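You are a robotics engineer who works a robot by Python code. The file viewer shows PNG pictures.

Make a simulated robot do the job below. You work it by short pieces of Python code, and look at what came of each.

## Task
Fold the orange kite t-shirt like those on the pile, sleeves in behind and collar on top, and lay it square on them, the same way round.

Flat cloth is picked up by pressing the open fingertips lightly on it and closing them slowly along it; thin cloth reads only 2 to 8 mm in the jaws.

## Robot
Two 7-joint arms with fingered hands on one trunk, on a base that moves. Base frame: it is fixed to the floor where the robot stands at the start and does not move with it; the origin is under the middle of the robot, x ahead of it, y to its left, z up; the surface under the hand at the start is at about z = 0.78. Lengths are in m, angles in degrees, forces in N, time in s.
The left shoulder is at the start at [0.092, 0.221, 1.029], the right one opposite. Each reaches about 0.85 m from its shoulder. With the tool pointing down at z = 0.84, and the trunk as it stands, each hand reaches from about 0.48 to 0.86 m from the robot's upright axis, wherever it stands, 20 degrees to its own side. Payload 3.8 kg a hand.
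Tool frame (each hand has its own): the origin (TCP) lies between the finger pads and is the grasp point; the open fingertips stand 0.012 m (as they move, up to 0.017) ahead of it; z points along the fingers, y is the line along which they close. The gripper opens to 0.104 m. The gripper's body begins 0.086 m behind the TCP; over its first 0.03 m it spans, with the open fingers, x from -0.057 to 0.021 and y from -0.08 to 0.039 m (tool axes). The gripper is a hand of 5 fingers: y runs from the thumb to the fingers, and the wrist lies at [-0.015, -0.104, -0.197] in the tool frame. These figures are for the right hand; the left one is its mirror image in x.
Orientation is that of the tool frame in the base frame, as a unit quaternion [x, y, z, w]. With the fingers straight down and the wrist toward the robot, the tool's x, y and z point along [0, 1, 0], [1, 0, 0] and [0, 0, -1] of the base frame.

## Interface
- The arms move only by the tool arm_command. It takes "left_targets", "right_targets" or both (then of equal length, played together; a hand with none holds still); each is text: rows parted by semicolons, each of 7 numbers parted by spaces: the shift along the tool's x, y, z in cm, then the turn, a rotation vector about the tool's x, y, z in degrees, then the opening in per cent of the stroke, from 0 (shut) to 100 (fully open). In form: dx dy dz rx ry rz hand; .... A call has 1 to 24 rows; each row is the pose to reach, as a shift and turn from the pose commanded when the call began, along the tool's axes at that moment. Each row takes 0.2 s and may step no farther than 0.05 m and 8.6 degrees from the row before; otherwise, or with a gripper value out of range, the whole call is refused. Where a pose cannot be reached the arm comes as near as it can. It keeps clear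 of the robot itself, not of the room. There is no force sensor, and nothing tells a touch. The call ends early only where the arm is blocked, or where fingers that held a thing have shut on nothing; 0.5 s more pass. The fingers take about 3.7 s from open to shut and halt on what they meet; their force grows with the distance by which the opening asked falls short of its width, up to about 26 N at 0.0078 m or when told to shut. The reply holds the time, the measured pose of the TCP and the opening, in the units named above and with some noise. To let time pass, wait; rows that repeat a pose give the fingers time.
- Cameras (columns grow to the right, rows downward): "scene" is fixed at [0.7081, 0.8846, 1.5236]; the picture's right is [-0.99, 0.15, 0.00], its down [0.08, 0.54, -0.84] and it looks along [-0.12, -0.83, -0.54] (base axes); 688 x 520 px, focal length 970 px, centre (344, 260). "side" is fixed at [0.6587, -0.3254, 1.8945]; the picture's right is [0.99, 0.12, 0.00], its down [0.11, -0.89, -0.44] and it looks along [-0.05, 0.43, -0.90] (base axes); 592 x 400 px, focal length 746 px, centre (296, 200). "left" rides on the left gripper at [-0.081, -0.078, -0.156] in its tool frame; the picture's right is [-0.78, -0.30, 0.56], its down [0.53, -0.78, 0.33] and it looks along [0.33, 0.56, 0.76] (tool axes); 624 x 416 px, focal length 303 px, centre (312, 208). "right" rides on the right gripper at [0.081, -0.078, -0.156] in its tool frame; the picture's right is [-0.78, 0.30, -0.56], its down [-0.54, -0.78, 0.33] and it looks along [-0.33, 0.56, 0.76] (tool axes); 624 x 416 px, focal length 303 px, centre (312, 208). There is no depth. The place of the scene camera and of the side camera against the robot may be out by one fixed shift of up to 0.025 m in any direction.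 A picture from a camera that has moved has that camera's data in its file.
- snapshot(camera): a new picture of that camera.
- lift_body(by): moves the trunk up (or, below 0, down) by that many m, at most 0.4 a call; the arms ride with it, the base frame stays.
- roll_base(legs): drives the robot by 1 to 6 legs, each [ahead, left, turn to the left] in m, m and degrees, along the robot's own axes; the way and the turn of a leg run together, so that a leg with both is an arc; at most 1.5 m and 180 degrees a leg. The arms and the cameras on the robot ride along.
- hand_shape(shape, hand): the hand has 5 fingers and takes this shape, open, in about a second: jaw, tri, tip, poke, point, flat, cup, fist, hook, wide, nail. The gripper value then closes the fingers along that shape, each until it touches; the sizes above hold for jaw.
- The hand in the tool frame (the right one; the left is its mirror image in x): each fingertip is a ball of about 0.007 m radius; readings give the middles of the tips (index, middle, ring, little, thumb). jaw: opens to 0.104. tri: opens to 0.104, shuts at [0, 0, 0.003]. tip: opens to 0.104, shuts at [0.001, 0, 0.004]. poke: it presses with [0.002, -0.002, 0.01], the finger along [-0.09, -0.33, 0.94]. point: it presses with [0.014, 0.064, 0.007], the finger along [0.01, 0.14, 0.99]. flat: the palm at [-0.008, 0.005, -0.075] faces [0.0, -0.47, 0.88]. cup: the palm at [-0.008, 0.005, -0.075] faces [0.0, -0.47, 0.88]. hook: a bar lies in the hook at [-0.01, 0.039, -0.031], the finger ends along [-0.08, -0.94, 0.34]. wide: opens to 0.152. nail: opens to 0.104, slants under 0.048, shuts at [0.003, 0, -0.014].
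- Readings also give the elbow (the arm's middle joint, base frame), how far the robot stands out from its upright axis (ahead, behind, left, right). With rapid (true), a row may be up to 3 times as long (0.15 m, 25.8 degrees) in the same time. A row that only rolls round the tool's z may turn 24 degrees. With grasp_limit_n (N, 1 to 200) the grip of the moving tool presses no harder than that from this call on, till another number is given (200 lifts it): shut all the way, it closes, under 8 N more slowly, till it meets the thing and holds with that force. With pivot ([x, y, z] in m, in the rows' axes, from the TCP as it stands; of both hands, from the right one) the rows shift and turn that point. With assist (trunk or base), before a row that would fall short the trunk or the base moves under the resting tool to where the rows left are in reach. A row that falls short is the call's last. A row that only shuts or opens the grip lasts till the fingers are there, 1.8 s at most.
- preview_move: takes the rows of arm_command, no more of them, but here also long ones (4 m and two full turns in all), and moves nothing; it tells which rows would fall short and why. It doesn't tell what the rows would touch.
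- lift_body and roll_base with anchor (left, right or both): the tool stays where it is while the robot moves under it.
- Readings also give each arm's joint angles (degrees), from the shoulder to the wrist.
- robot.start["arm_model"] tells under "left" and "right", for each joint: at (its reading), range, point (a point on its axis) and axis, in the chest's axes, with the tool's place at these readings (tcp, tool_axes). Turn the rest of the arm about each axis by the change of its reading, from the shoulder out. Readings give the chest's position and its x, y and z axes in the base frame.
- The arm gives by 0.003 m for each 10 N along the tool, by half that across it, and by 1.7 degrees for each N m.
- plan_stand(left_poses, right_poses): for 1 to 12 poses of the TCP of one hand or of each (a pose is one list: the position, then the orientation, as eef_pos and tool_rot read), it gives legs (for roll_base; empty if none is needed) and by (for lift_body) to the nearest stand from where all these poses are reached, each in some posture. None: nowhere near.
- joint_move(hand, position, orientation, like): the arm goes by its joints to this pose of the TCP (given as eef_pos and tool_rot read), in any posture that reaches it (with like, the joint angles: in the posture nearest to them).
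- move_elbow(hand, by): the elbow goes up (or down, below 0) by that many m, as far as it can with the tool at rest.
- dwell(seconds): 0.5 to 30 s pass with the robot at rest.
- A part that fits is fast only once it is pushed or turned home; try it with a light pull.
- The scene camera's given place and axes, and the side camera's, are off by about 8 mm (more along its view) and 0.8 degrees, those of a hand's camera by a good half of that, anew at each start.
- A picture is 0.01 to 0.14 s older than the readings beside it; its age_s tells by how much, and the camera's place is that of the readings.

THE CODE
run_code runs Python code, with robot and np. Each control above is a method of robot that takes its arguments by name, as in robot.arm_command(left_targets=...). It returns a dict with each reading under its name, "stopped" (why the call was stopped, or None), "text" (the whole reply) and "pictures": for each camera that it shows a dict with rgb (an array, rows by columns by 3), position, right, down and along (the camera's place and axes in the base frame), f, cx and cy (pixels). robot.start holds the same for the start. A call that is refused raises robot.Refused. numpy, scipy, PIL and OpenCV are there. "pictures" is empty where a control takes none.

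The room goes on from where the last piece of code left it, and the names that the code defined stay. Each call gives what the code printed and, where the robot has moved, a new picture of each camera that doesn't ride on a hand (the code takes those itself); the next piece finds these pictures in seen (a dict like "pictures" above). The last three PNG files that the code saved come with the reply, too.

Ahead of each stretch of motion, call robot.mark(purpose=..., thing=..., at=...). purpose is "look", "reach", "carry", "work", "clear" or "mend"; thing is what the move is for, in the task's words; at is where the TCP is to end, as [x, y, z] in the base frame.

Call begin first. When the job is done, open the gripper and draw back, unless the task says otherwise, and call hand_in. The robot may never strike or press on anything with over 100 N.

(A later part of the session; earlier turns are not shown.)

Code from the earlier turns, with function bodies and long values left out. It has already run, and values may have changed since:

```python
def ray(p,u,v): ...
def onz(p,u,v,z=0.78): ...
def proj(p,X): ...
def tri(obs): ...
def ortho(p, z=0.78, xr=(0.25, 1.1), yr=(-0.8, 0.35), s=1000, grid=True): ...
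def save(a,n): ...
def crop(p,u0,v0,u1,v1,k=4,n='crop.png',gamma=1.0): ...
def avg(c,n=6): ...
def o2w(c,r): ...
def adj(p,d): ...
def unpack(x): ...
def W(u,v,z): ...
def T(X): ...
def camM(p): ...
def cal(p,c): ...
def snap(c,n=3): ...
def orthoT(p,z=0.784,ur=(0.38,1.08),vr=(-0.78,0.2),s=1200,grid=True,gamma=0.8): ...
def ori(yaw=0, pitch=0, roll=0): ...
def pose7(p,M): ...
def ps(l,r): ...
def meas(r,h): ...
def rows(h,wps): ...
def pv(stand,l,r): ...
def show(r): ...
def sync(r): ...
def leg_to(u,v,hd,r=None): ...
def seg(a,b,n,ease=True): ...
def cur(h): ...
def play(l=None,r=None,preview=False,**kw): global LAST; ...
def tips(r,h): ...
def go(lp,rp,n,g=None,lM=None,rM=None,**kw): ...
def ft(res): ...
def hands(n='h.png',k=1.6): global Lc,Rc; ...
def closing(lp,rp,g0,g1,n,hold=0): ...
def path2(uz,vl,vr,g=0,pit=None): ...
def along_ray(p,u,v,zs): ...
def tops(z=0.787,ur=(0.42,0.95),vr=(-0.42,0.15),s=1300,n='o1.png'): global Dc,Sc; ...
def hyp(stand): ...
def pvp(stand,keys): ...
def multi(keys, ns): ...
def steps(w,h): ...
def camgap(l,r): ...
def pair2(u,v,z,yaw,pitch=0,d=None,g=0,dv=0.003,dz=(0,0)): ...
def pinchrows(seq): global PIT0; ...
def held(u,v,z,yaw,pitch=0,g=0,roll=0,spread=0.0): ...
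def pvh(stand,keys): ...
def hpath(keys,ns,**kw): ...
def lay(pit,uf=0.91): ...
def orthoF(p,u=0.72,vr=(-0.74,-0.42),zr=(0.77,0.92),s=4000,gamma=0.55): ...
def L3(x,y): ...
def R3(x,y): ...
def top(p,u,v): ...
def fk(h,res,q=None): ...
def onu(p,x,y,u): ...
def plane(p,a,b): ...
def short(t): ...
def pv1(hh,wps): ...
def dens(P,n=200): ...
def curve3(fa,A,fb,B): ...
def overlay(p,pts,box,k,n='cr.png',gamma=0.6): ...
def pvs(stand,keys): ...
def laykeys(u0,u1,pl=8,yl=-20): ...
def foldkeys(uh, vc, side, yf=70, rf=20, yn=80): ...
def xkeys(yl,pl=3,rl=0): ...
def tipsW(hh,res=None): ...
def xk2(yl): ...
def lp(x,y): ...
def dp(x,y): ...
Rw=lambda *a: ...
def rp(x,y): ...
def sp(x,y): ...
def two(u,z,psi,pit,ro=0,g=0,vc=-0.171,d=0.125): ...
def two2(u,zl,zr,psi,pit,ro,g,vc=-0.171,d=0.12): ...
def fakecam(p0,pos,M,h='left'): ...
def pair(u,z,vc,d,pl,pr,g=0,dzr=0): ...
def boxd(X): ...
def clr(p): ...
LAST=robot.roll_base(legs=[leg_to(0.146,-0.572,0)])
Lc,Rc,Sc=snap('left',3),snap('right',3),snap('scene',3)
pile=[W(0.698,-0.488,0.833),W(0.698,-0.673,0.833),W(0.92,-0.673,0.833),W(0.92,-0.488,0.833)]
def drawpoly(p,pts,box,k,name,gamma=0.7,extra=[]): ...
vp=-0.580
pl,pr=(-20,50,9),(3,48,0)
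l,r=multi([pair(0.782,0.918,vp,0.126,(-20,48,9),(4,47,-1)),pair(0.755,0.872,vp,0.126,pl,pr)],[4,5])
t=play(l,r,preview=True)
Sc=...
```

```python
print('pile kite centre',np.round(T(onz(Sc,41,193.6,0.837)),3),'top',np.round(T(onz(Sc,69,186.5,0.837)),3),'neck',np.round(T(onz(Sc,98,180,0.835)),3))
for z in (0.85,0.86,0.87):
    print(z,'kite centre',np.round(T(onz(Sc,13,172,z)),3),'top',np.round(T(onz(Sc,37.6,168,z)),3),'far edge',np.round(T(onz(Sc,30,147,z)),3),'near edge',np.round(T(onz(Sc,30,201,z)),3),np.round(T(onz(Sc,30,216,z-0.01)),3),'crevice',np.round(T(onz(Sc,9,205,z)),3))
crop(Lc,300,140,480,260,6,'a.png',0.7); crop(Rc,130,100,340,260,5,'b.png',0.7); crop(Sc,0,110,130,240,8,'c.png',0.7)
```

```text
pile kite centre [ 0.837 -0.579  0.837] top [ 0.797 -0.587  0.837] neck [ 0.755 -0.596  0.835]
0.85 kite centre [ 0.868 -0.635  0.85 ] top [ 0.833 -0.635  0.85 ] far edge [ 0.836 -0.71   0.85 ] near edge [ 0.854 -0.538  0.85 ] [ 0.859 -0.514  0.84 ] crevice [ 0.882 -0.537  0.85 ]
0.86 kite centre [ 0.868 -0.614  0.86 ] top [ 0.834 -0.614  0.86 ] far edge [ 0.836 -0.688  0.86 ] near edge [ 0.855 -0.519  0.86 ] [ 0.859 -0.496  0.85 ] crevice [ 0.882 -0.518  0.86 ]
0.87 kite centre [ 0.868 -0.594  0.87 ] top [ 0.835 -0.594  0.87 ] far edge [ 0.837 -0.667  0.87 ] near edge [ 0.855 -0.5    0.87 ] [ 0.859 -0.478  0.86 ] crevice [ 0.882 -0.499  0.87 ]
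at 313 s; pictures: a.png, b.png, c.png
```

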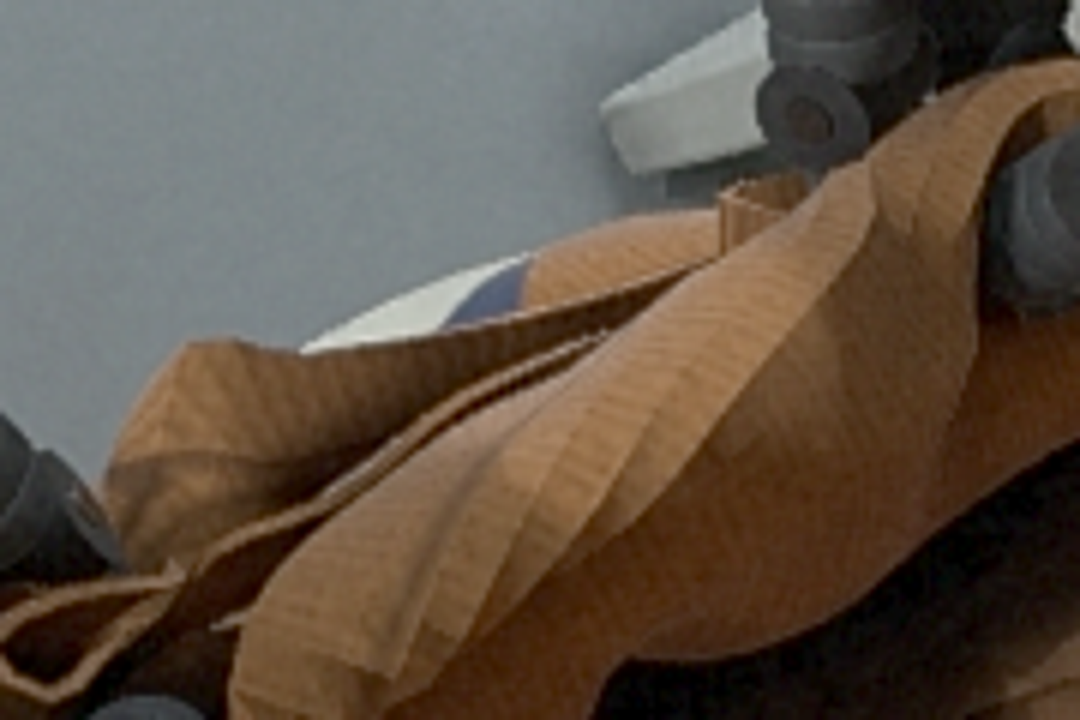

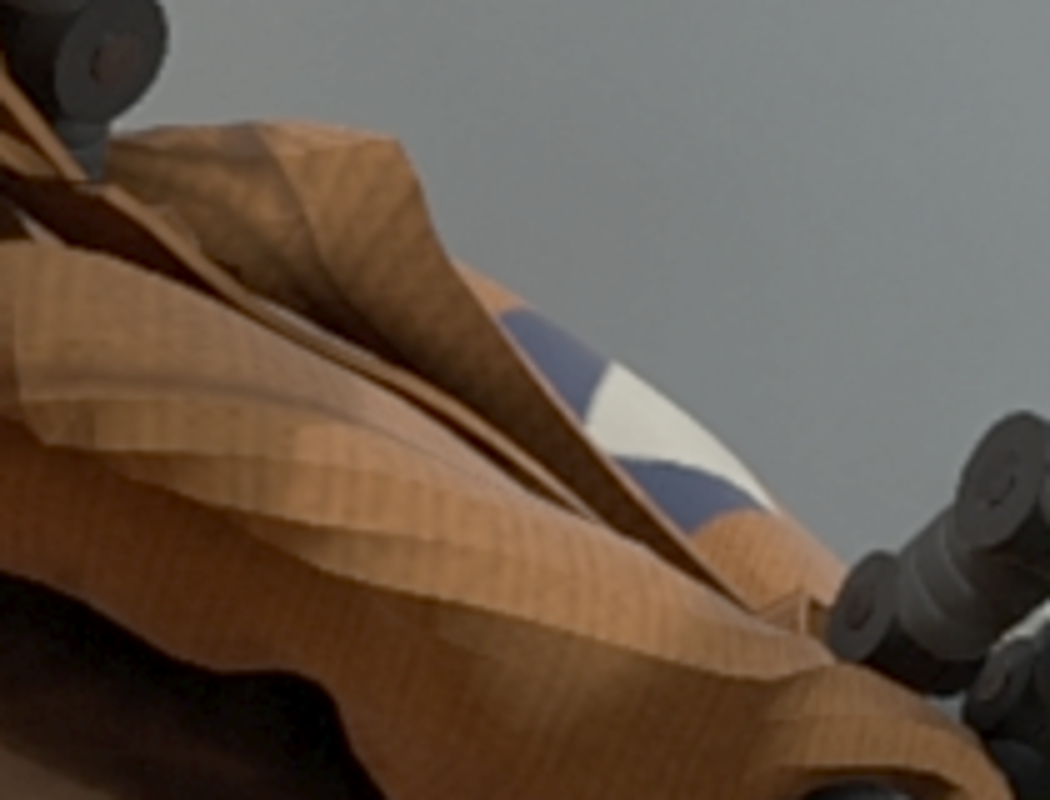

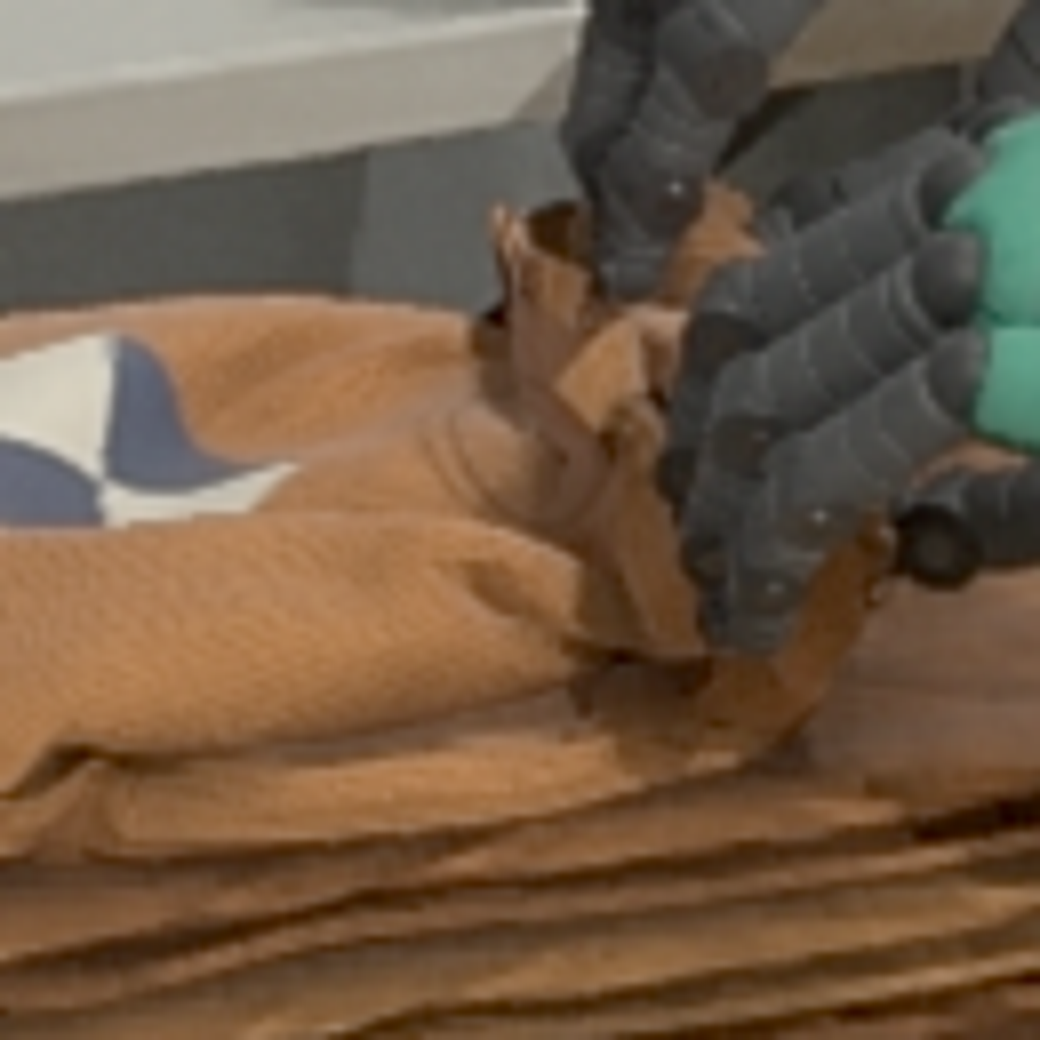

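```python
def tipk(u,z,vc_,d,pl,pr,g):
    # pose pair given by the middle fingertips' place (u, vc +- d/2, z)
    y=0.007+0.052*g/100
    Ml,Mr=ori(*pl),ori(*pr)
    return ((W(u,vc_+d/2,z)-Ml@np.array([0.011,y,0.004]),Ml,g),(W(u,vc_-d/2,z)-Mr@np.array([-0.011,y,0.004]),Mr,g))
print(np.round(tips(LAST,'left'),3)); print(np.round(tips(LAST,'right'),3))
k0=pair(0.748,0.862,vp,0.126,(-20,44,9),(4,42,-1))
k1=tipk(0.757,0.866,vp,0.136,(-20,30,9),(8,30,-4),20)
k2=tipk(0.755,0.864,vp,0.134,(-20,14,9),(12,14,-7),42)
l,r=multi([k0,k1,k2],[3,6,6])
print(camgap(l,r),[clr(x)[:2] for x in r[::3]])
for p,M,g in l[::2]+r[::2]: print(np.round(T(p+M@np.array([0,-0.008-0.052*g/100,0.003])),3),end=' ')
t=play(l,r,preview=True)
```

```text
[[ 0.765 -0.523  0.88 ]
 [ 0.769 -0.511  0.877]
 [ 0.771 -0.493  0.872]
 [ 0.771 -0.475  0.881]
 [ 0.753 -0.518  0.871]]
[[ 0.765 -0.63   0.878]
 [ 0.763 -0.651  0.876]
 [ 0.757 -0.669  0.874]
 [ 0.751 -0.685  0.884]
 [ 0.753 -0.637  0.87 ]]
0.06517825992087262 [(np.float64(0.037), np.float64(0.033)), (np.float64(0.035), np.float64(0.037)), (np.float64(0.034), np.float64(0.047)), (np.float64(0.033), np.float64(0.062)), (np.float64(0.03), np.float64(0.081))]
[ 0.749 -0.516  0.859] [ 0.744 -0.516  0.854] [ 0.738 -0.515  0.853] [ 0.731 -0.513  0.852] [ 0.723 -0.511  0.85 ] [ 0.715 -0.509  0.85 ] [ 0.706 -0.506  0.851] [ 0.697 -0.503  0.852] [ 0.749 -0.643  0.86 ] [ 0.744 -0.643  0.854] [ 0.739 -0.642  0.853] [ 0.732 -0.642  0.851] [ 0.724 -0.642  0.85 ] [ 0.716 -0.643  0.85 ] [ 0.706 -0.645  0.85 ] [ 0.697 -0.648  0.852] every row is in reach
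at 317 s; pictures: scene, side
```

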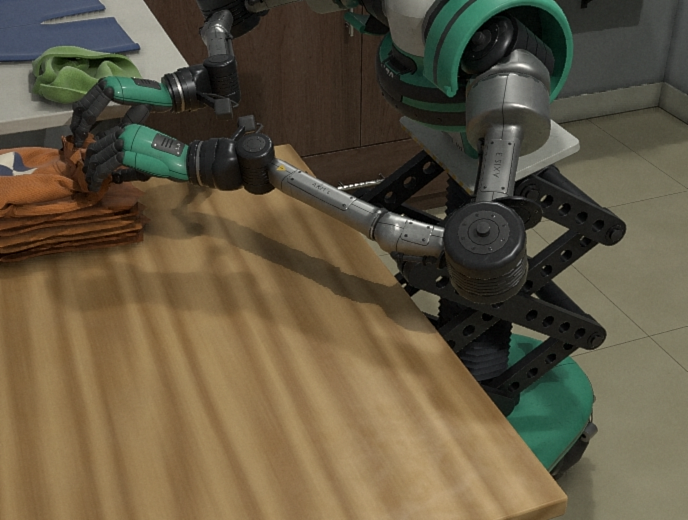

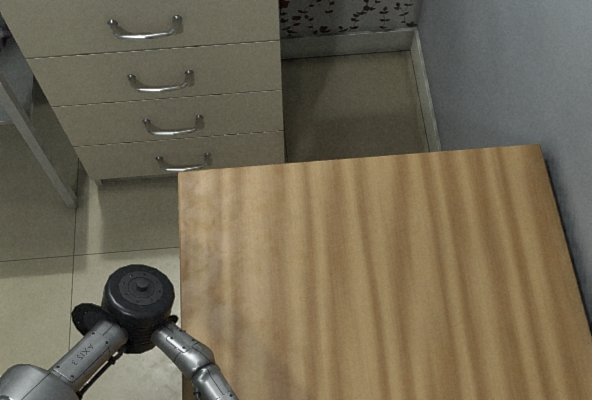

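```python
robot.mark(purpose='clear',thing='folded orange kite t-shirt on the pile',at=[float(x) for x in W(0.727,vp,0.86)])
res=play(l,r); ft(res)
hands(); Sc=snap('scene',3); crop(Sc,0,100,180,260,6,'c.png',0.7)
```

```text
t 320.5 stop None | base [0.2689, -0.5298, 11.7]
 left T[ 0.7237 -0.5116  0.8622] cmdz 0.8625 open 0.0423
 right T[ 0.7243 -0.6427  0.8624] cmdz 0.8622 open 0.0437
left [[-0.0061, 0.0287, 0.0035], [0.0113, 0.0294, 0.0038], [0.0278, 0.0295, 0.0001], [0.0436, 0.0319, -0.012], [-0.0006, -0.0289, 0.0036]] tipz [0.8667 0.864  0.865  0.8748 0.8519]
right [[0.0062, 0.0277, 0.0045], [-0.0113, 0.0281, 0.0042], [-0.0282, 0.0288, -0.0001], [-0.043, 0.0317, -0.0119], [0.0004, -0.0308, 0.0032]] tipz [0.8656 0.8639 0.8662 0.8765 0.8518]
at 321 s; pictures: scene, side, h.png, c.png
```

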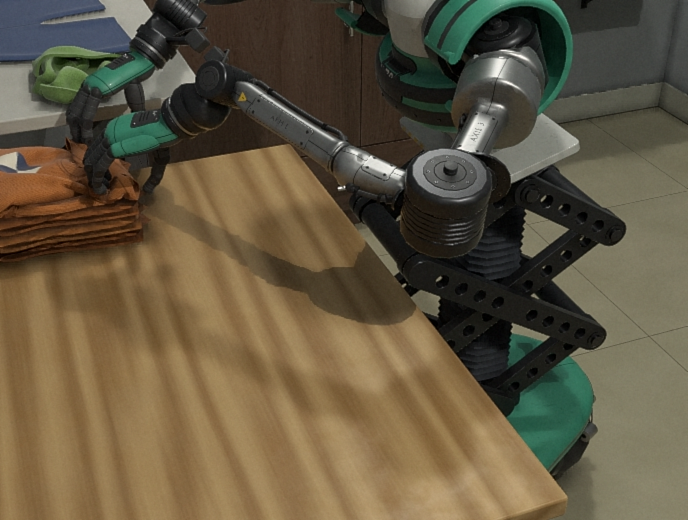

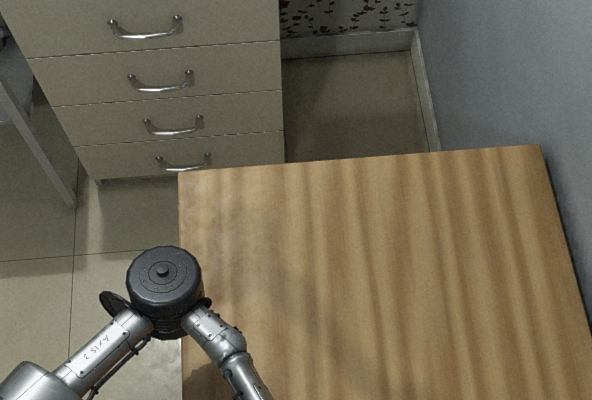

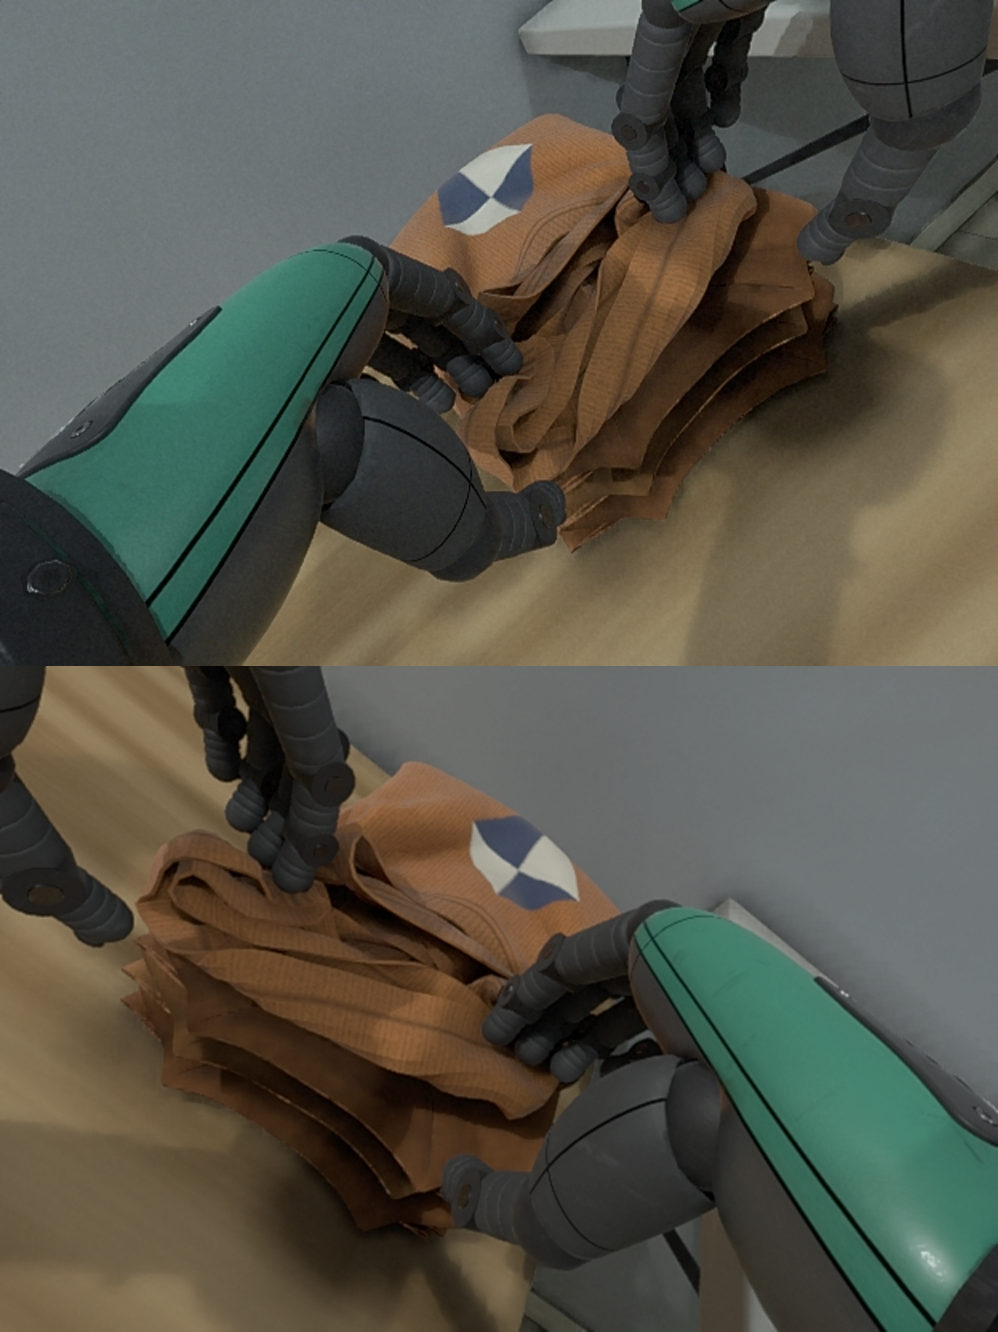

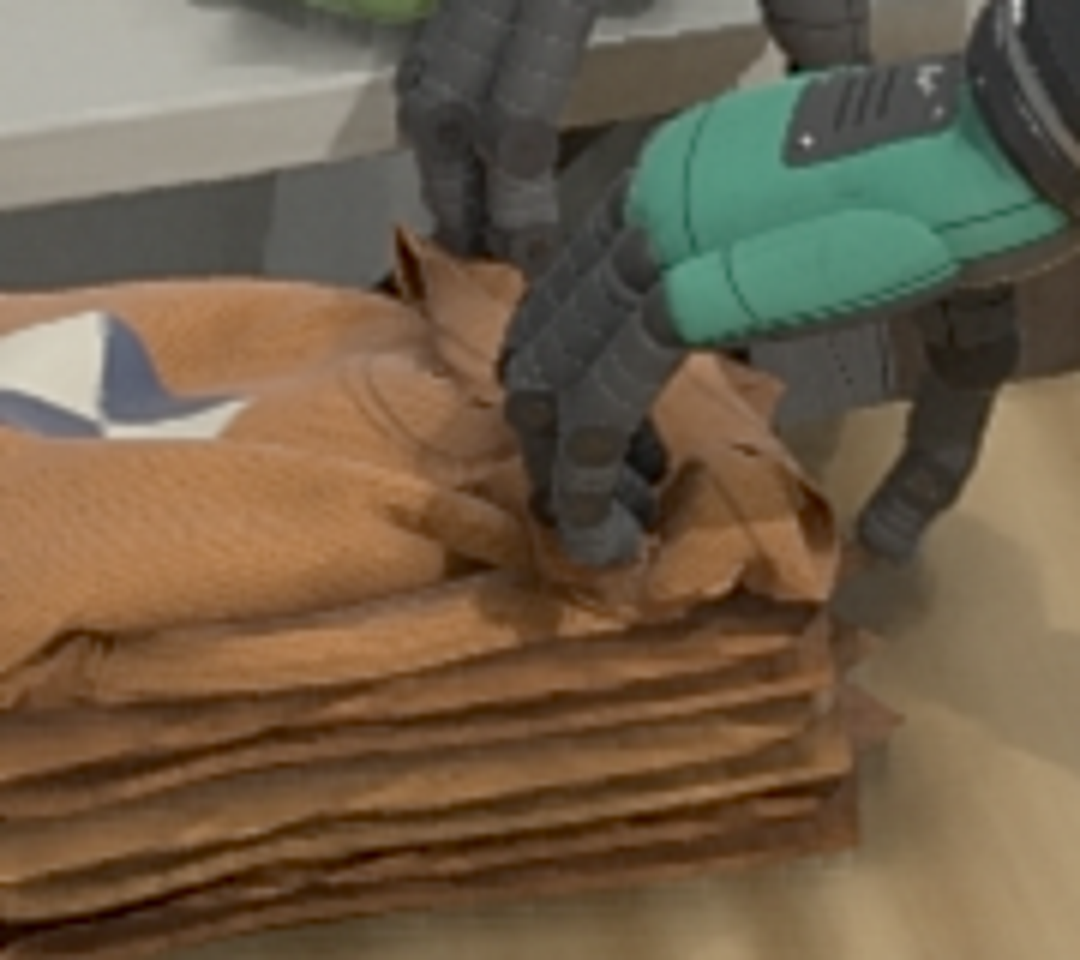

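```python
for z in (0.85,0.86,0.87):
    print(z,'far L',np.round(T(onz(Rc,256,61,z)),3),'far R',np.round(T(onz(Lc,345,72,z)),3))
for nm,o in dict(kc=[(Lc,490/1.6,197/1.6),(Rc,519/1.6,(868-666)/1.6),(Sc,100/6,100+420/6)],ktop=[(Lc,474/1.6,235/1.6),(Rc,499/1.6,(894-666)/1.6),(Sc,248/6,100+402/6)],kright=[(Lc,532/1.6,145/1.6),(Rc,578/1.6,(899-666)/1.6),(Sc,103/6,100+312/6)]).items():
    X,e=tri(o); print(nm,np.round(T(X),4),e)
crop(Lc,260,50,540,360,4,'a.png',0.6); crop(Rc,60,40,400,370,3,'b.png',0.6)
```

```text
0.85 far L [ 0.923 -0.487  0.85 ] far R [ 0.923 -0.679  0.85 ]
0.86 far L [ 0.902 -0.495  0.86 ] far R [ 0.902 -0.669  0.86 ]
0.87 far L [ 0.88  -0.503  0.87 ] far R [ 0.881 -0.659  0.87 ]
kc [ 0.8621 -0.5917  0.8702] [array([-1.1, -4.3]), array([-1.4,  0.7]), array([0.9, 1.8])]
ktop [ 0.8308 -0.5795  0.8718] [array([ 13.5, -12.7]), array([-10.7, -13.8]), array([0.1, 3.8])]
kright [ 0.8564 -0.6289  0.8803] [array([-1.3, -4.6]), array([-2. ,  1.3]), array([0.6, 1.5])]
at 321 s; pictures: a.png, b.png
```

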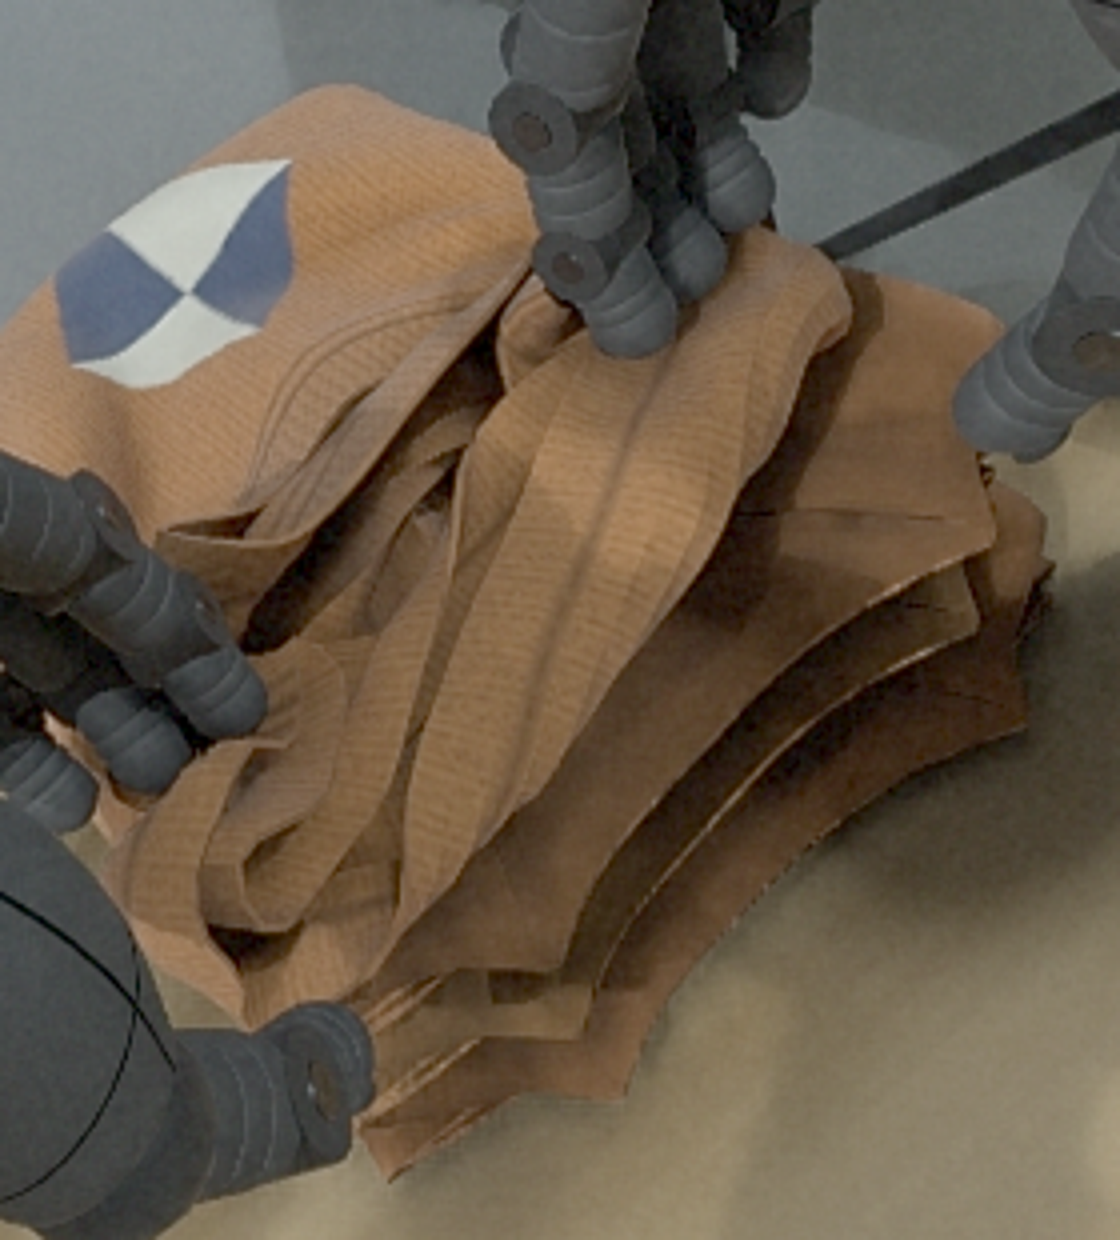

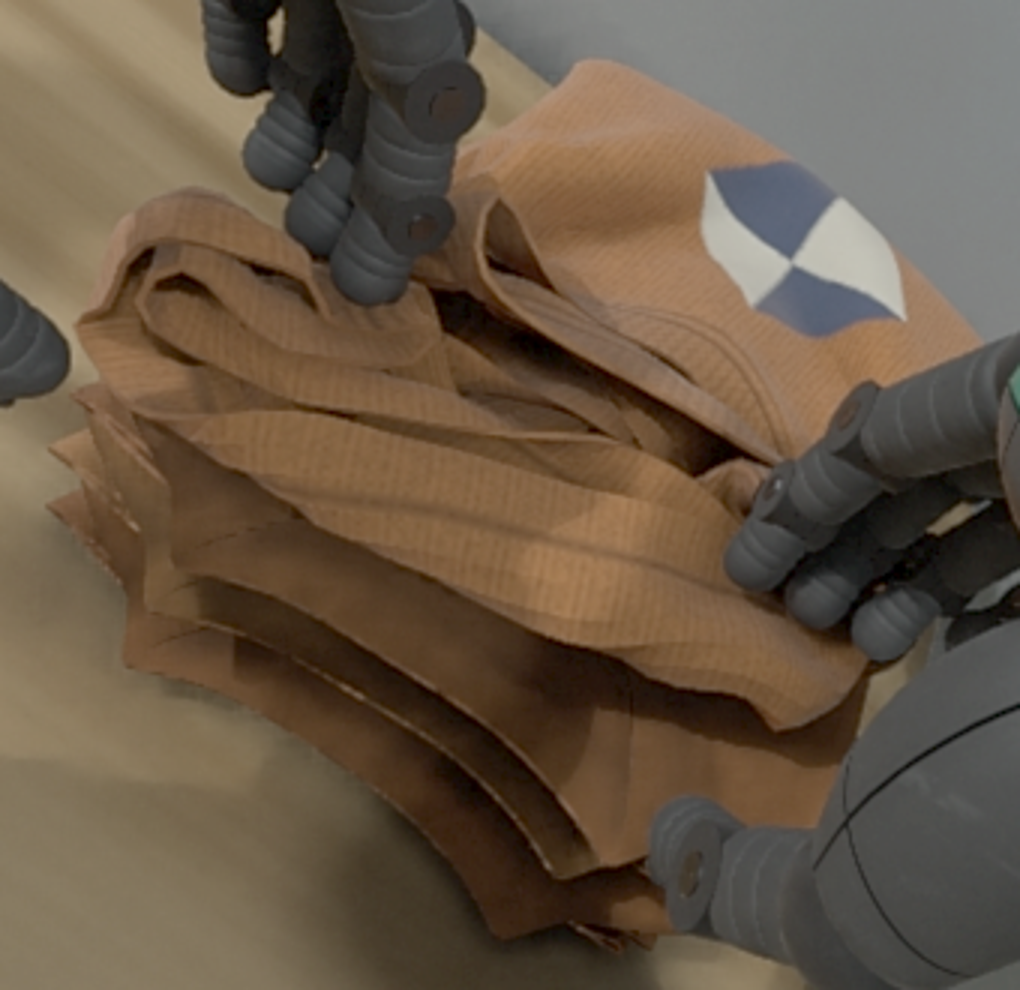

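```python
robot.mark(purpose='work',thing='smooth the hem of the orange kite t-shirt',at=[float(x) for x in W(0.655,vp,0.85)])
pl,pr=(-16,6,9),(13,6,-9)
l,r=multi([tipk(0.757,0.854,vp,0.132,(-18,10,9),(12,10,-8),42),tipk(0.73,0.850,vp,0.13,pl,pr,42),tipk(0.70,0.846,vp,0.13,pl,pr,42),tipk(0.678,0.848,vp,0.13,pl,pr,42),tipk(0.675,0.90,vp,0.13,(-16,8,9),(13,8,-9),36)],[3,4,4,3,5])
print(camgap(l,r),min(clr(x)[0] for x in r))
t=play(l,r,preview=True)
if 'every row' in t:
    res=play(l,r)
    hands(); Sc=snap('scene',3); crop(Sc,0,110,190,270,6,'c.png',0.7)
```

```text
0.06462233373795229 0.027
every row is in reach
t 325.0 stop None | base [0.2689, -0.5298, 11.7]
 left T[ 0.6465 -0.5166  0.9024] cmdz 0.9020 open 0.0378
 right T[ 0.6468 -0.6403  0.9023] cmdz 0.9020 open 0.0367
at 325 s; pictures: scene, side, h.png, c.png
```

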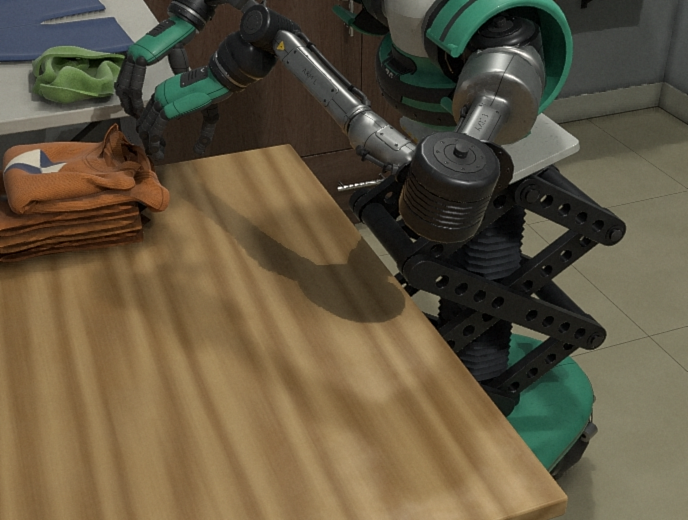

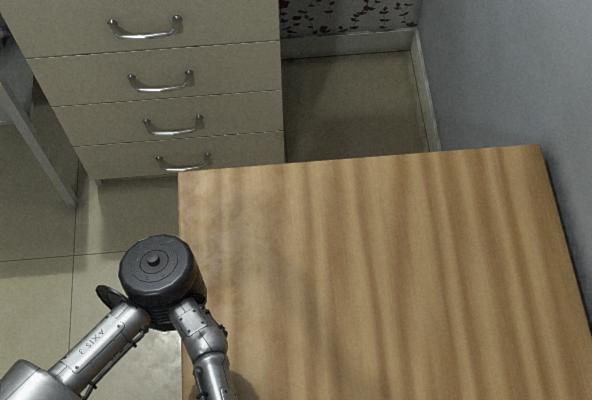

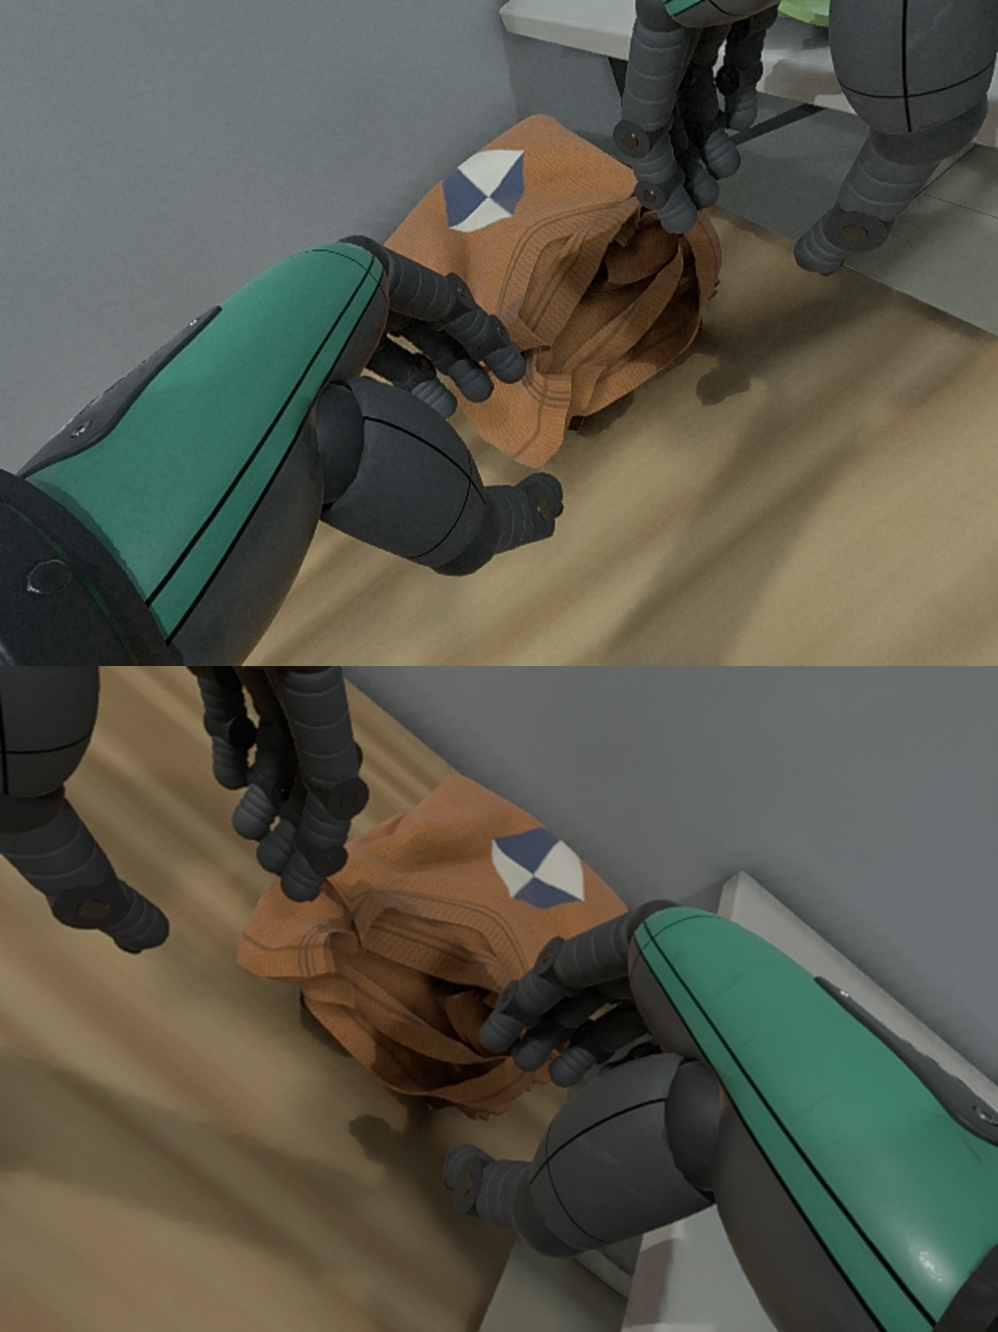

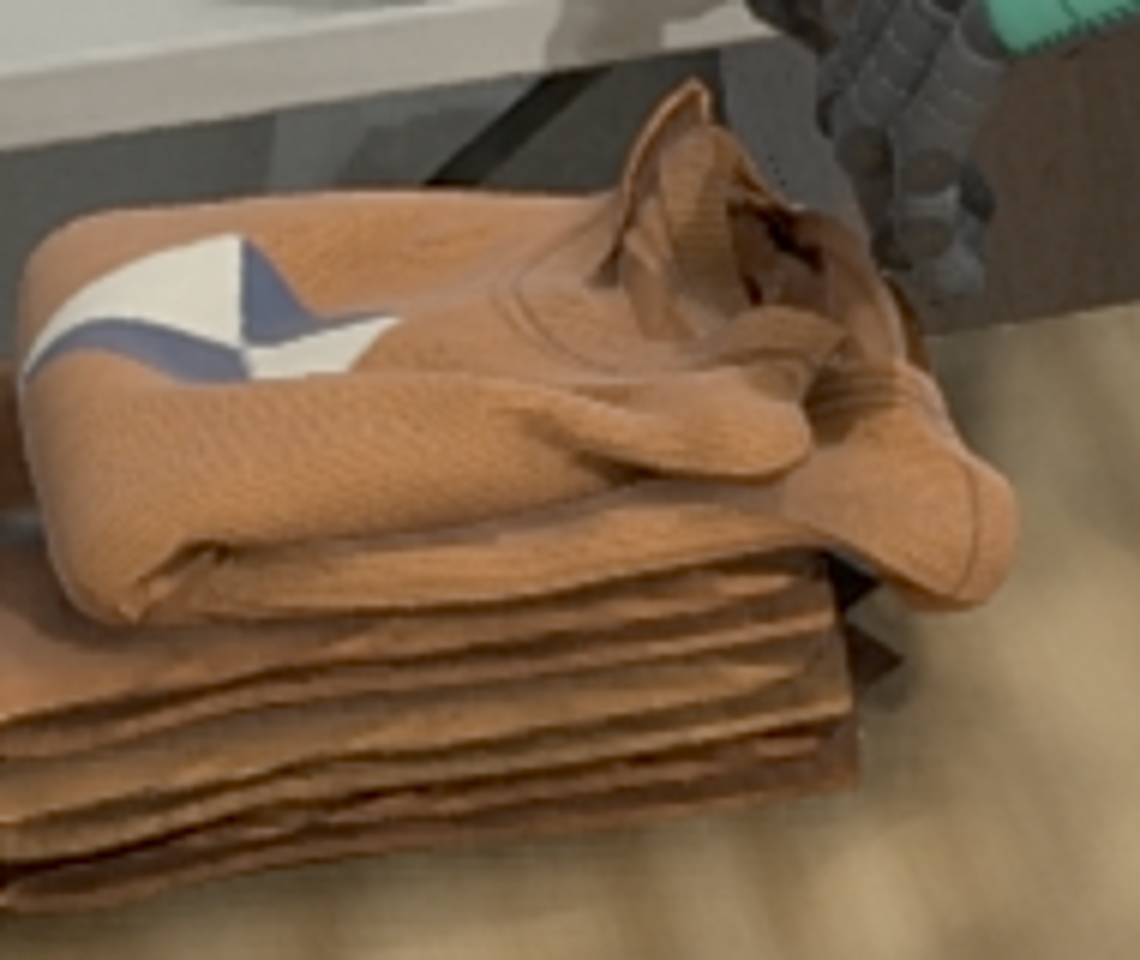

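```python
S=lambda x,y:(Sc,x/6,110+y/6)
Lh=lambda x,y:(Lc,x/1.6,y/1.6)
Rh=lambda x,y:(Rc,x/1.6,(y-666)/1.6)
for nm,o in dict(kc=[Lh(485,198),Rh(533,874),S(243,355)],ktop=[Lh(500,220),Rh(522,901),S(400,318)],kright=[Lh(523,150),Rh(583,900),S(243,237)],hemL=[Lh(538,466),Rh(238,945),S(950,605)],farR=[Lh(540,114),S(70,222)],farL=[Rh(450,776),S(45,520)]).items():
    X,e=tri(o); print(nm,np.round(T(X),4),e)
print('far silhouette',[np.round(T(onz(*S(x,y),z)),3) for x,y,z in ((20,300,0.86),(22,390,0.86),(55,575,0.85),(130,622,0.84))])
crop(Lc,230,50,480,310,4,'a.png',0.55); crop(Rc,130,50,420,300,4,'b.png',0.55)
```

```text
kc [ 0.8311 -0.5914  0.8677] [array([ 0.4, -2.7]), array([-1.9, -0.3]), array([0.1, 0.7])]
ktop [ 0.7953 -0.5918  0.8702] [array([ 5.2, -6.5]), array([-6.6, -4.2]), array([-0.4,  1. ])]
kright [ 0.8249 -0.6295  0.8804] [array([-0.1, -2.1]), array([-1.6,  0.5]), array([-0. ,  0.3])]
hemL [ 0.6795 -0.5013  0.8154] [array([-6.1, -6.4]), array([4.7, 2.5]), array([6.3, 1.8])]
farR [ 0.8614 -0.6648  0.8723] [array([-0.6, -2.5]), array([1. , 1.7])]
farL [ 0.8763 -0.5028  0.8707] [array([ 7.5, -4.5]), array([5.7, 5.6])]
far silhouette [array([ 0.877, -0.658,  0.86 ]), array([ 0.881, -0.609,  0.86 ]), array([ 0.882, -0.534,  0.85 ]), array([ 0.869, -0.525,  0.84 ])]
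at 325 s; pictures: a.png, b.png
```

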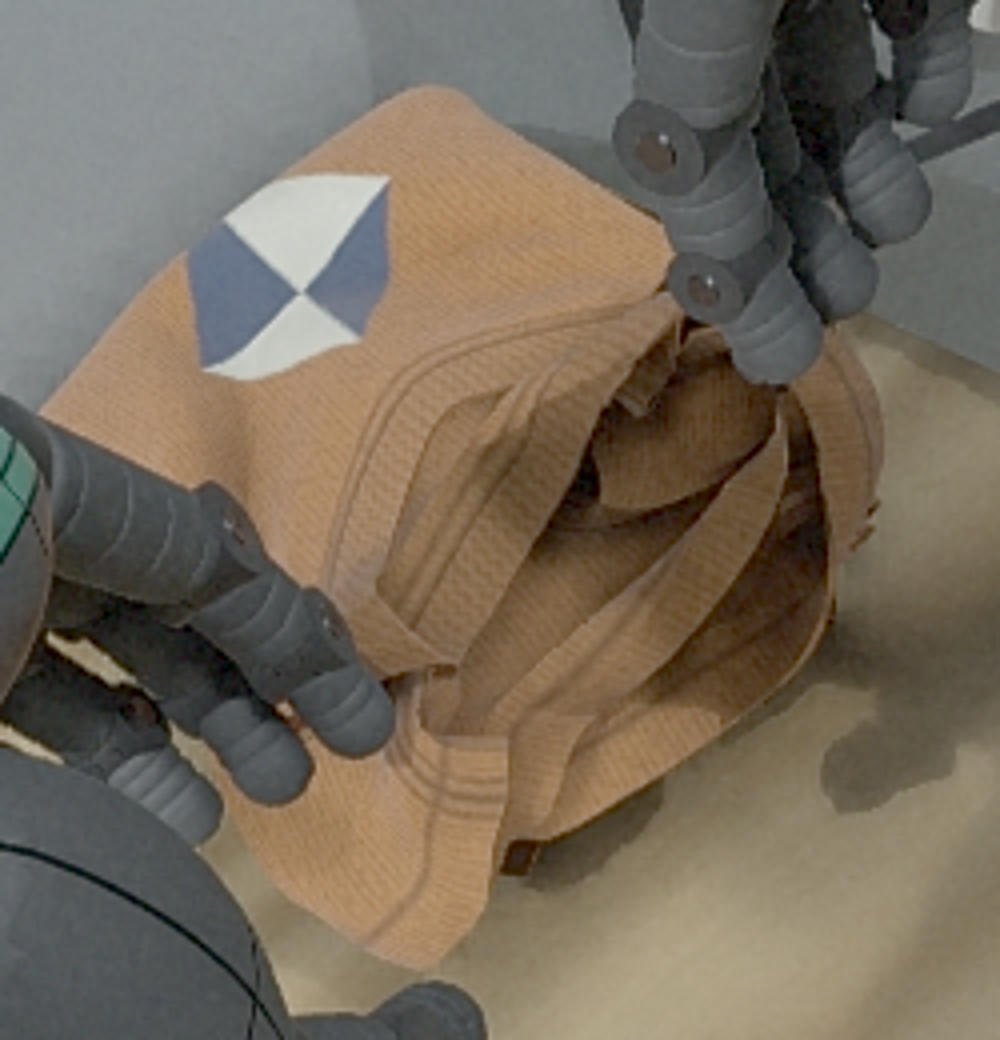

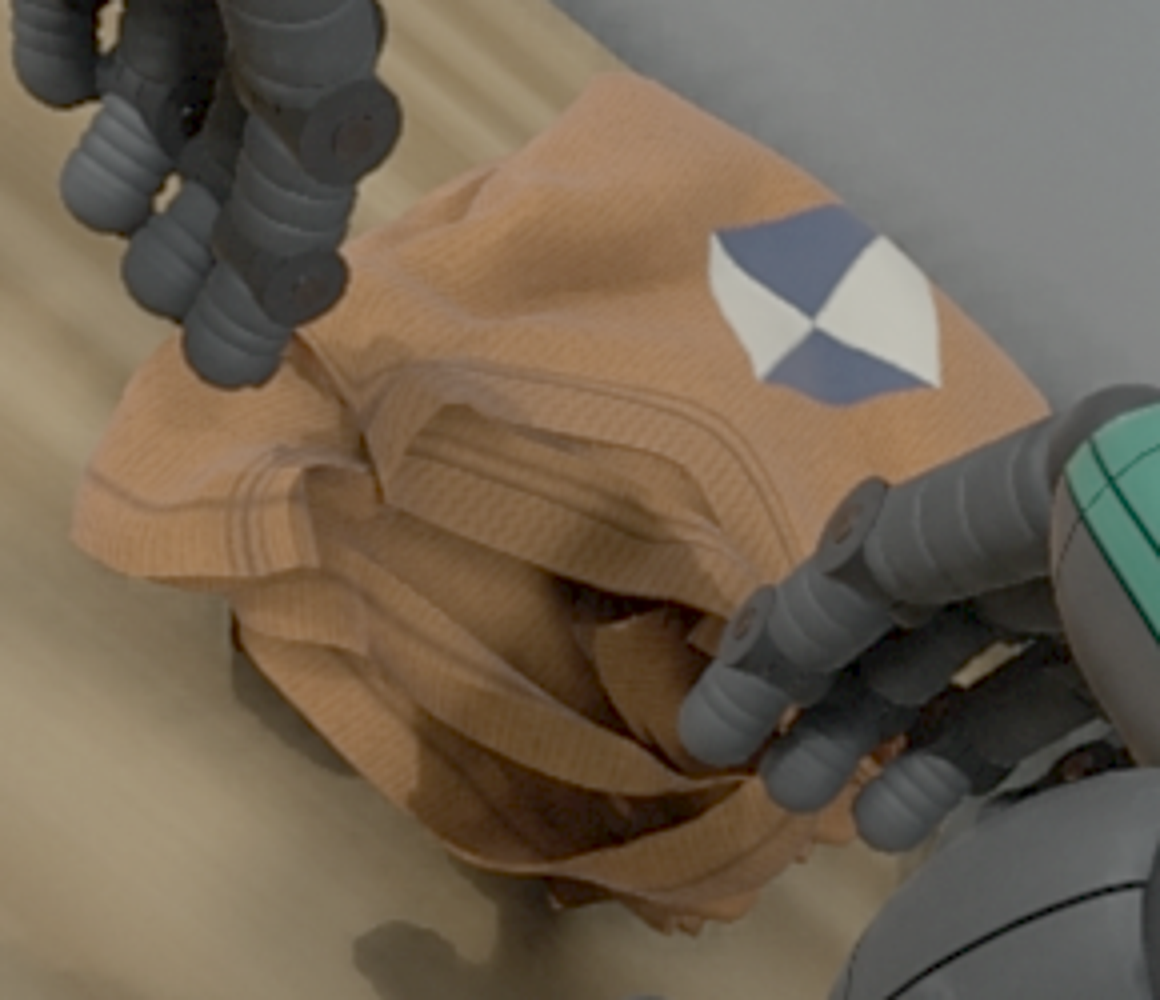

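```python
robot.mark(purpose='mend',thing='fold end of the orange kite t-shirt, to draw it square on the pile',at=[float(x) for x in W(0.865,-0.585,0.85)])
l,r=multi([two2(0.67,0.945,0.945,15,3,11,36,vc=vp,d=0.122),two2(0.735,0.965,0.965,15,-2,12,36,vc=-0.583,d=0.12)],[3,4])
print(camgap(l,r),min(clr(x)[0] for x in r))
t=play(l,r,preview=True)
if 'every row' in t:
    res=play(l,r)
    hands(); Sc=snap('scene',3); crop(Sc,0,110,190,270,6,'c.png',0.7)
```

```text
0.06688792411416675 0.046
every row is in reach
t 326.9 stop None | base [0.2689, -0.5298, 11.7]
 left T[ 0.7352 -0.5225  0.9646] cmdz 0.9650 open 0.0378
 right T[ 0.7349 -0.6428  0.9647] cmdz 0.9650 open 0.0367
at 327 s; pictures: scene, side, h.png, c.png
```

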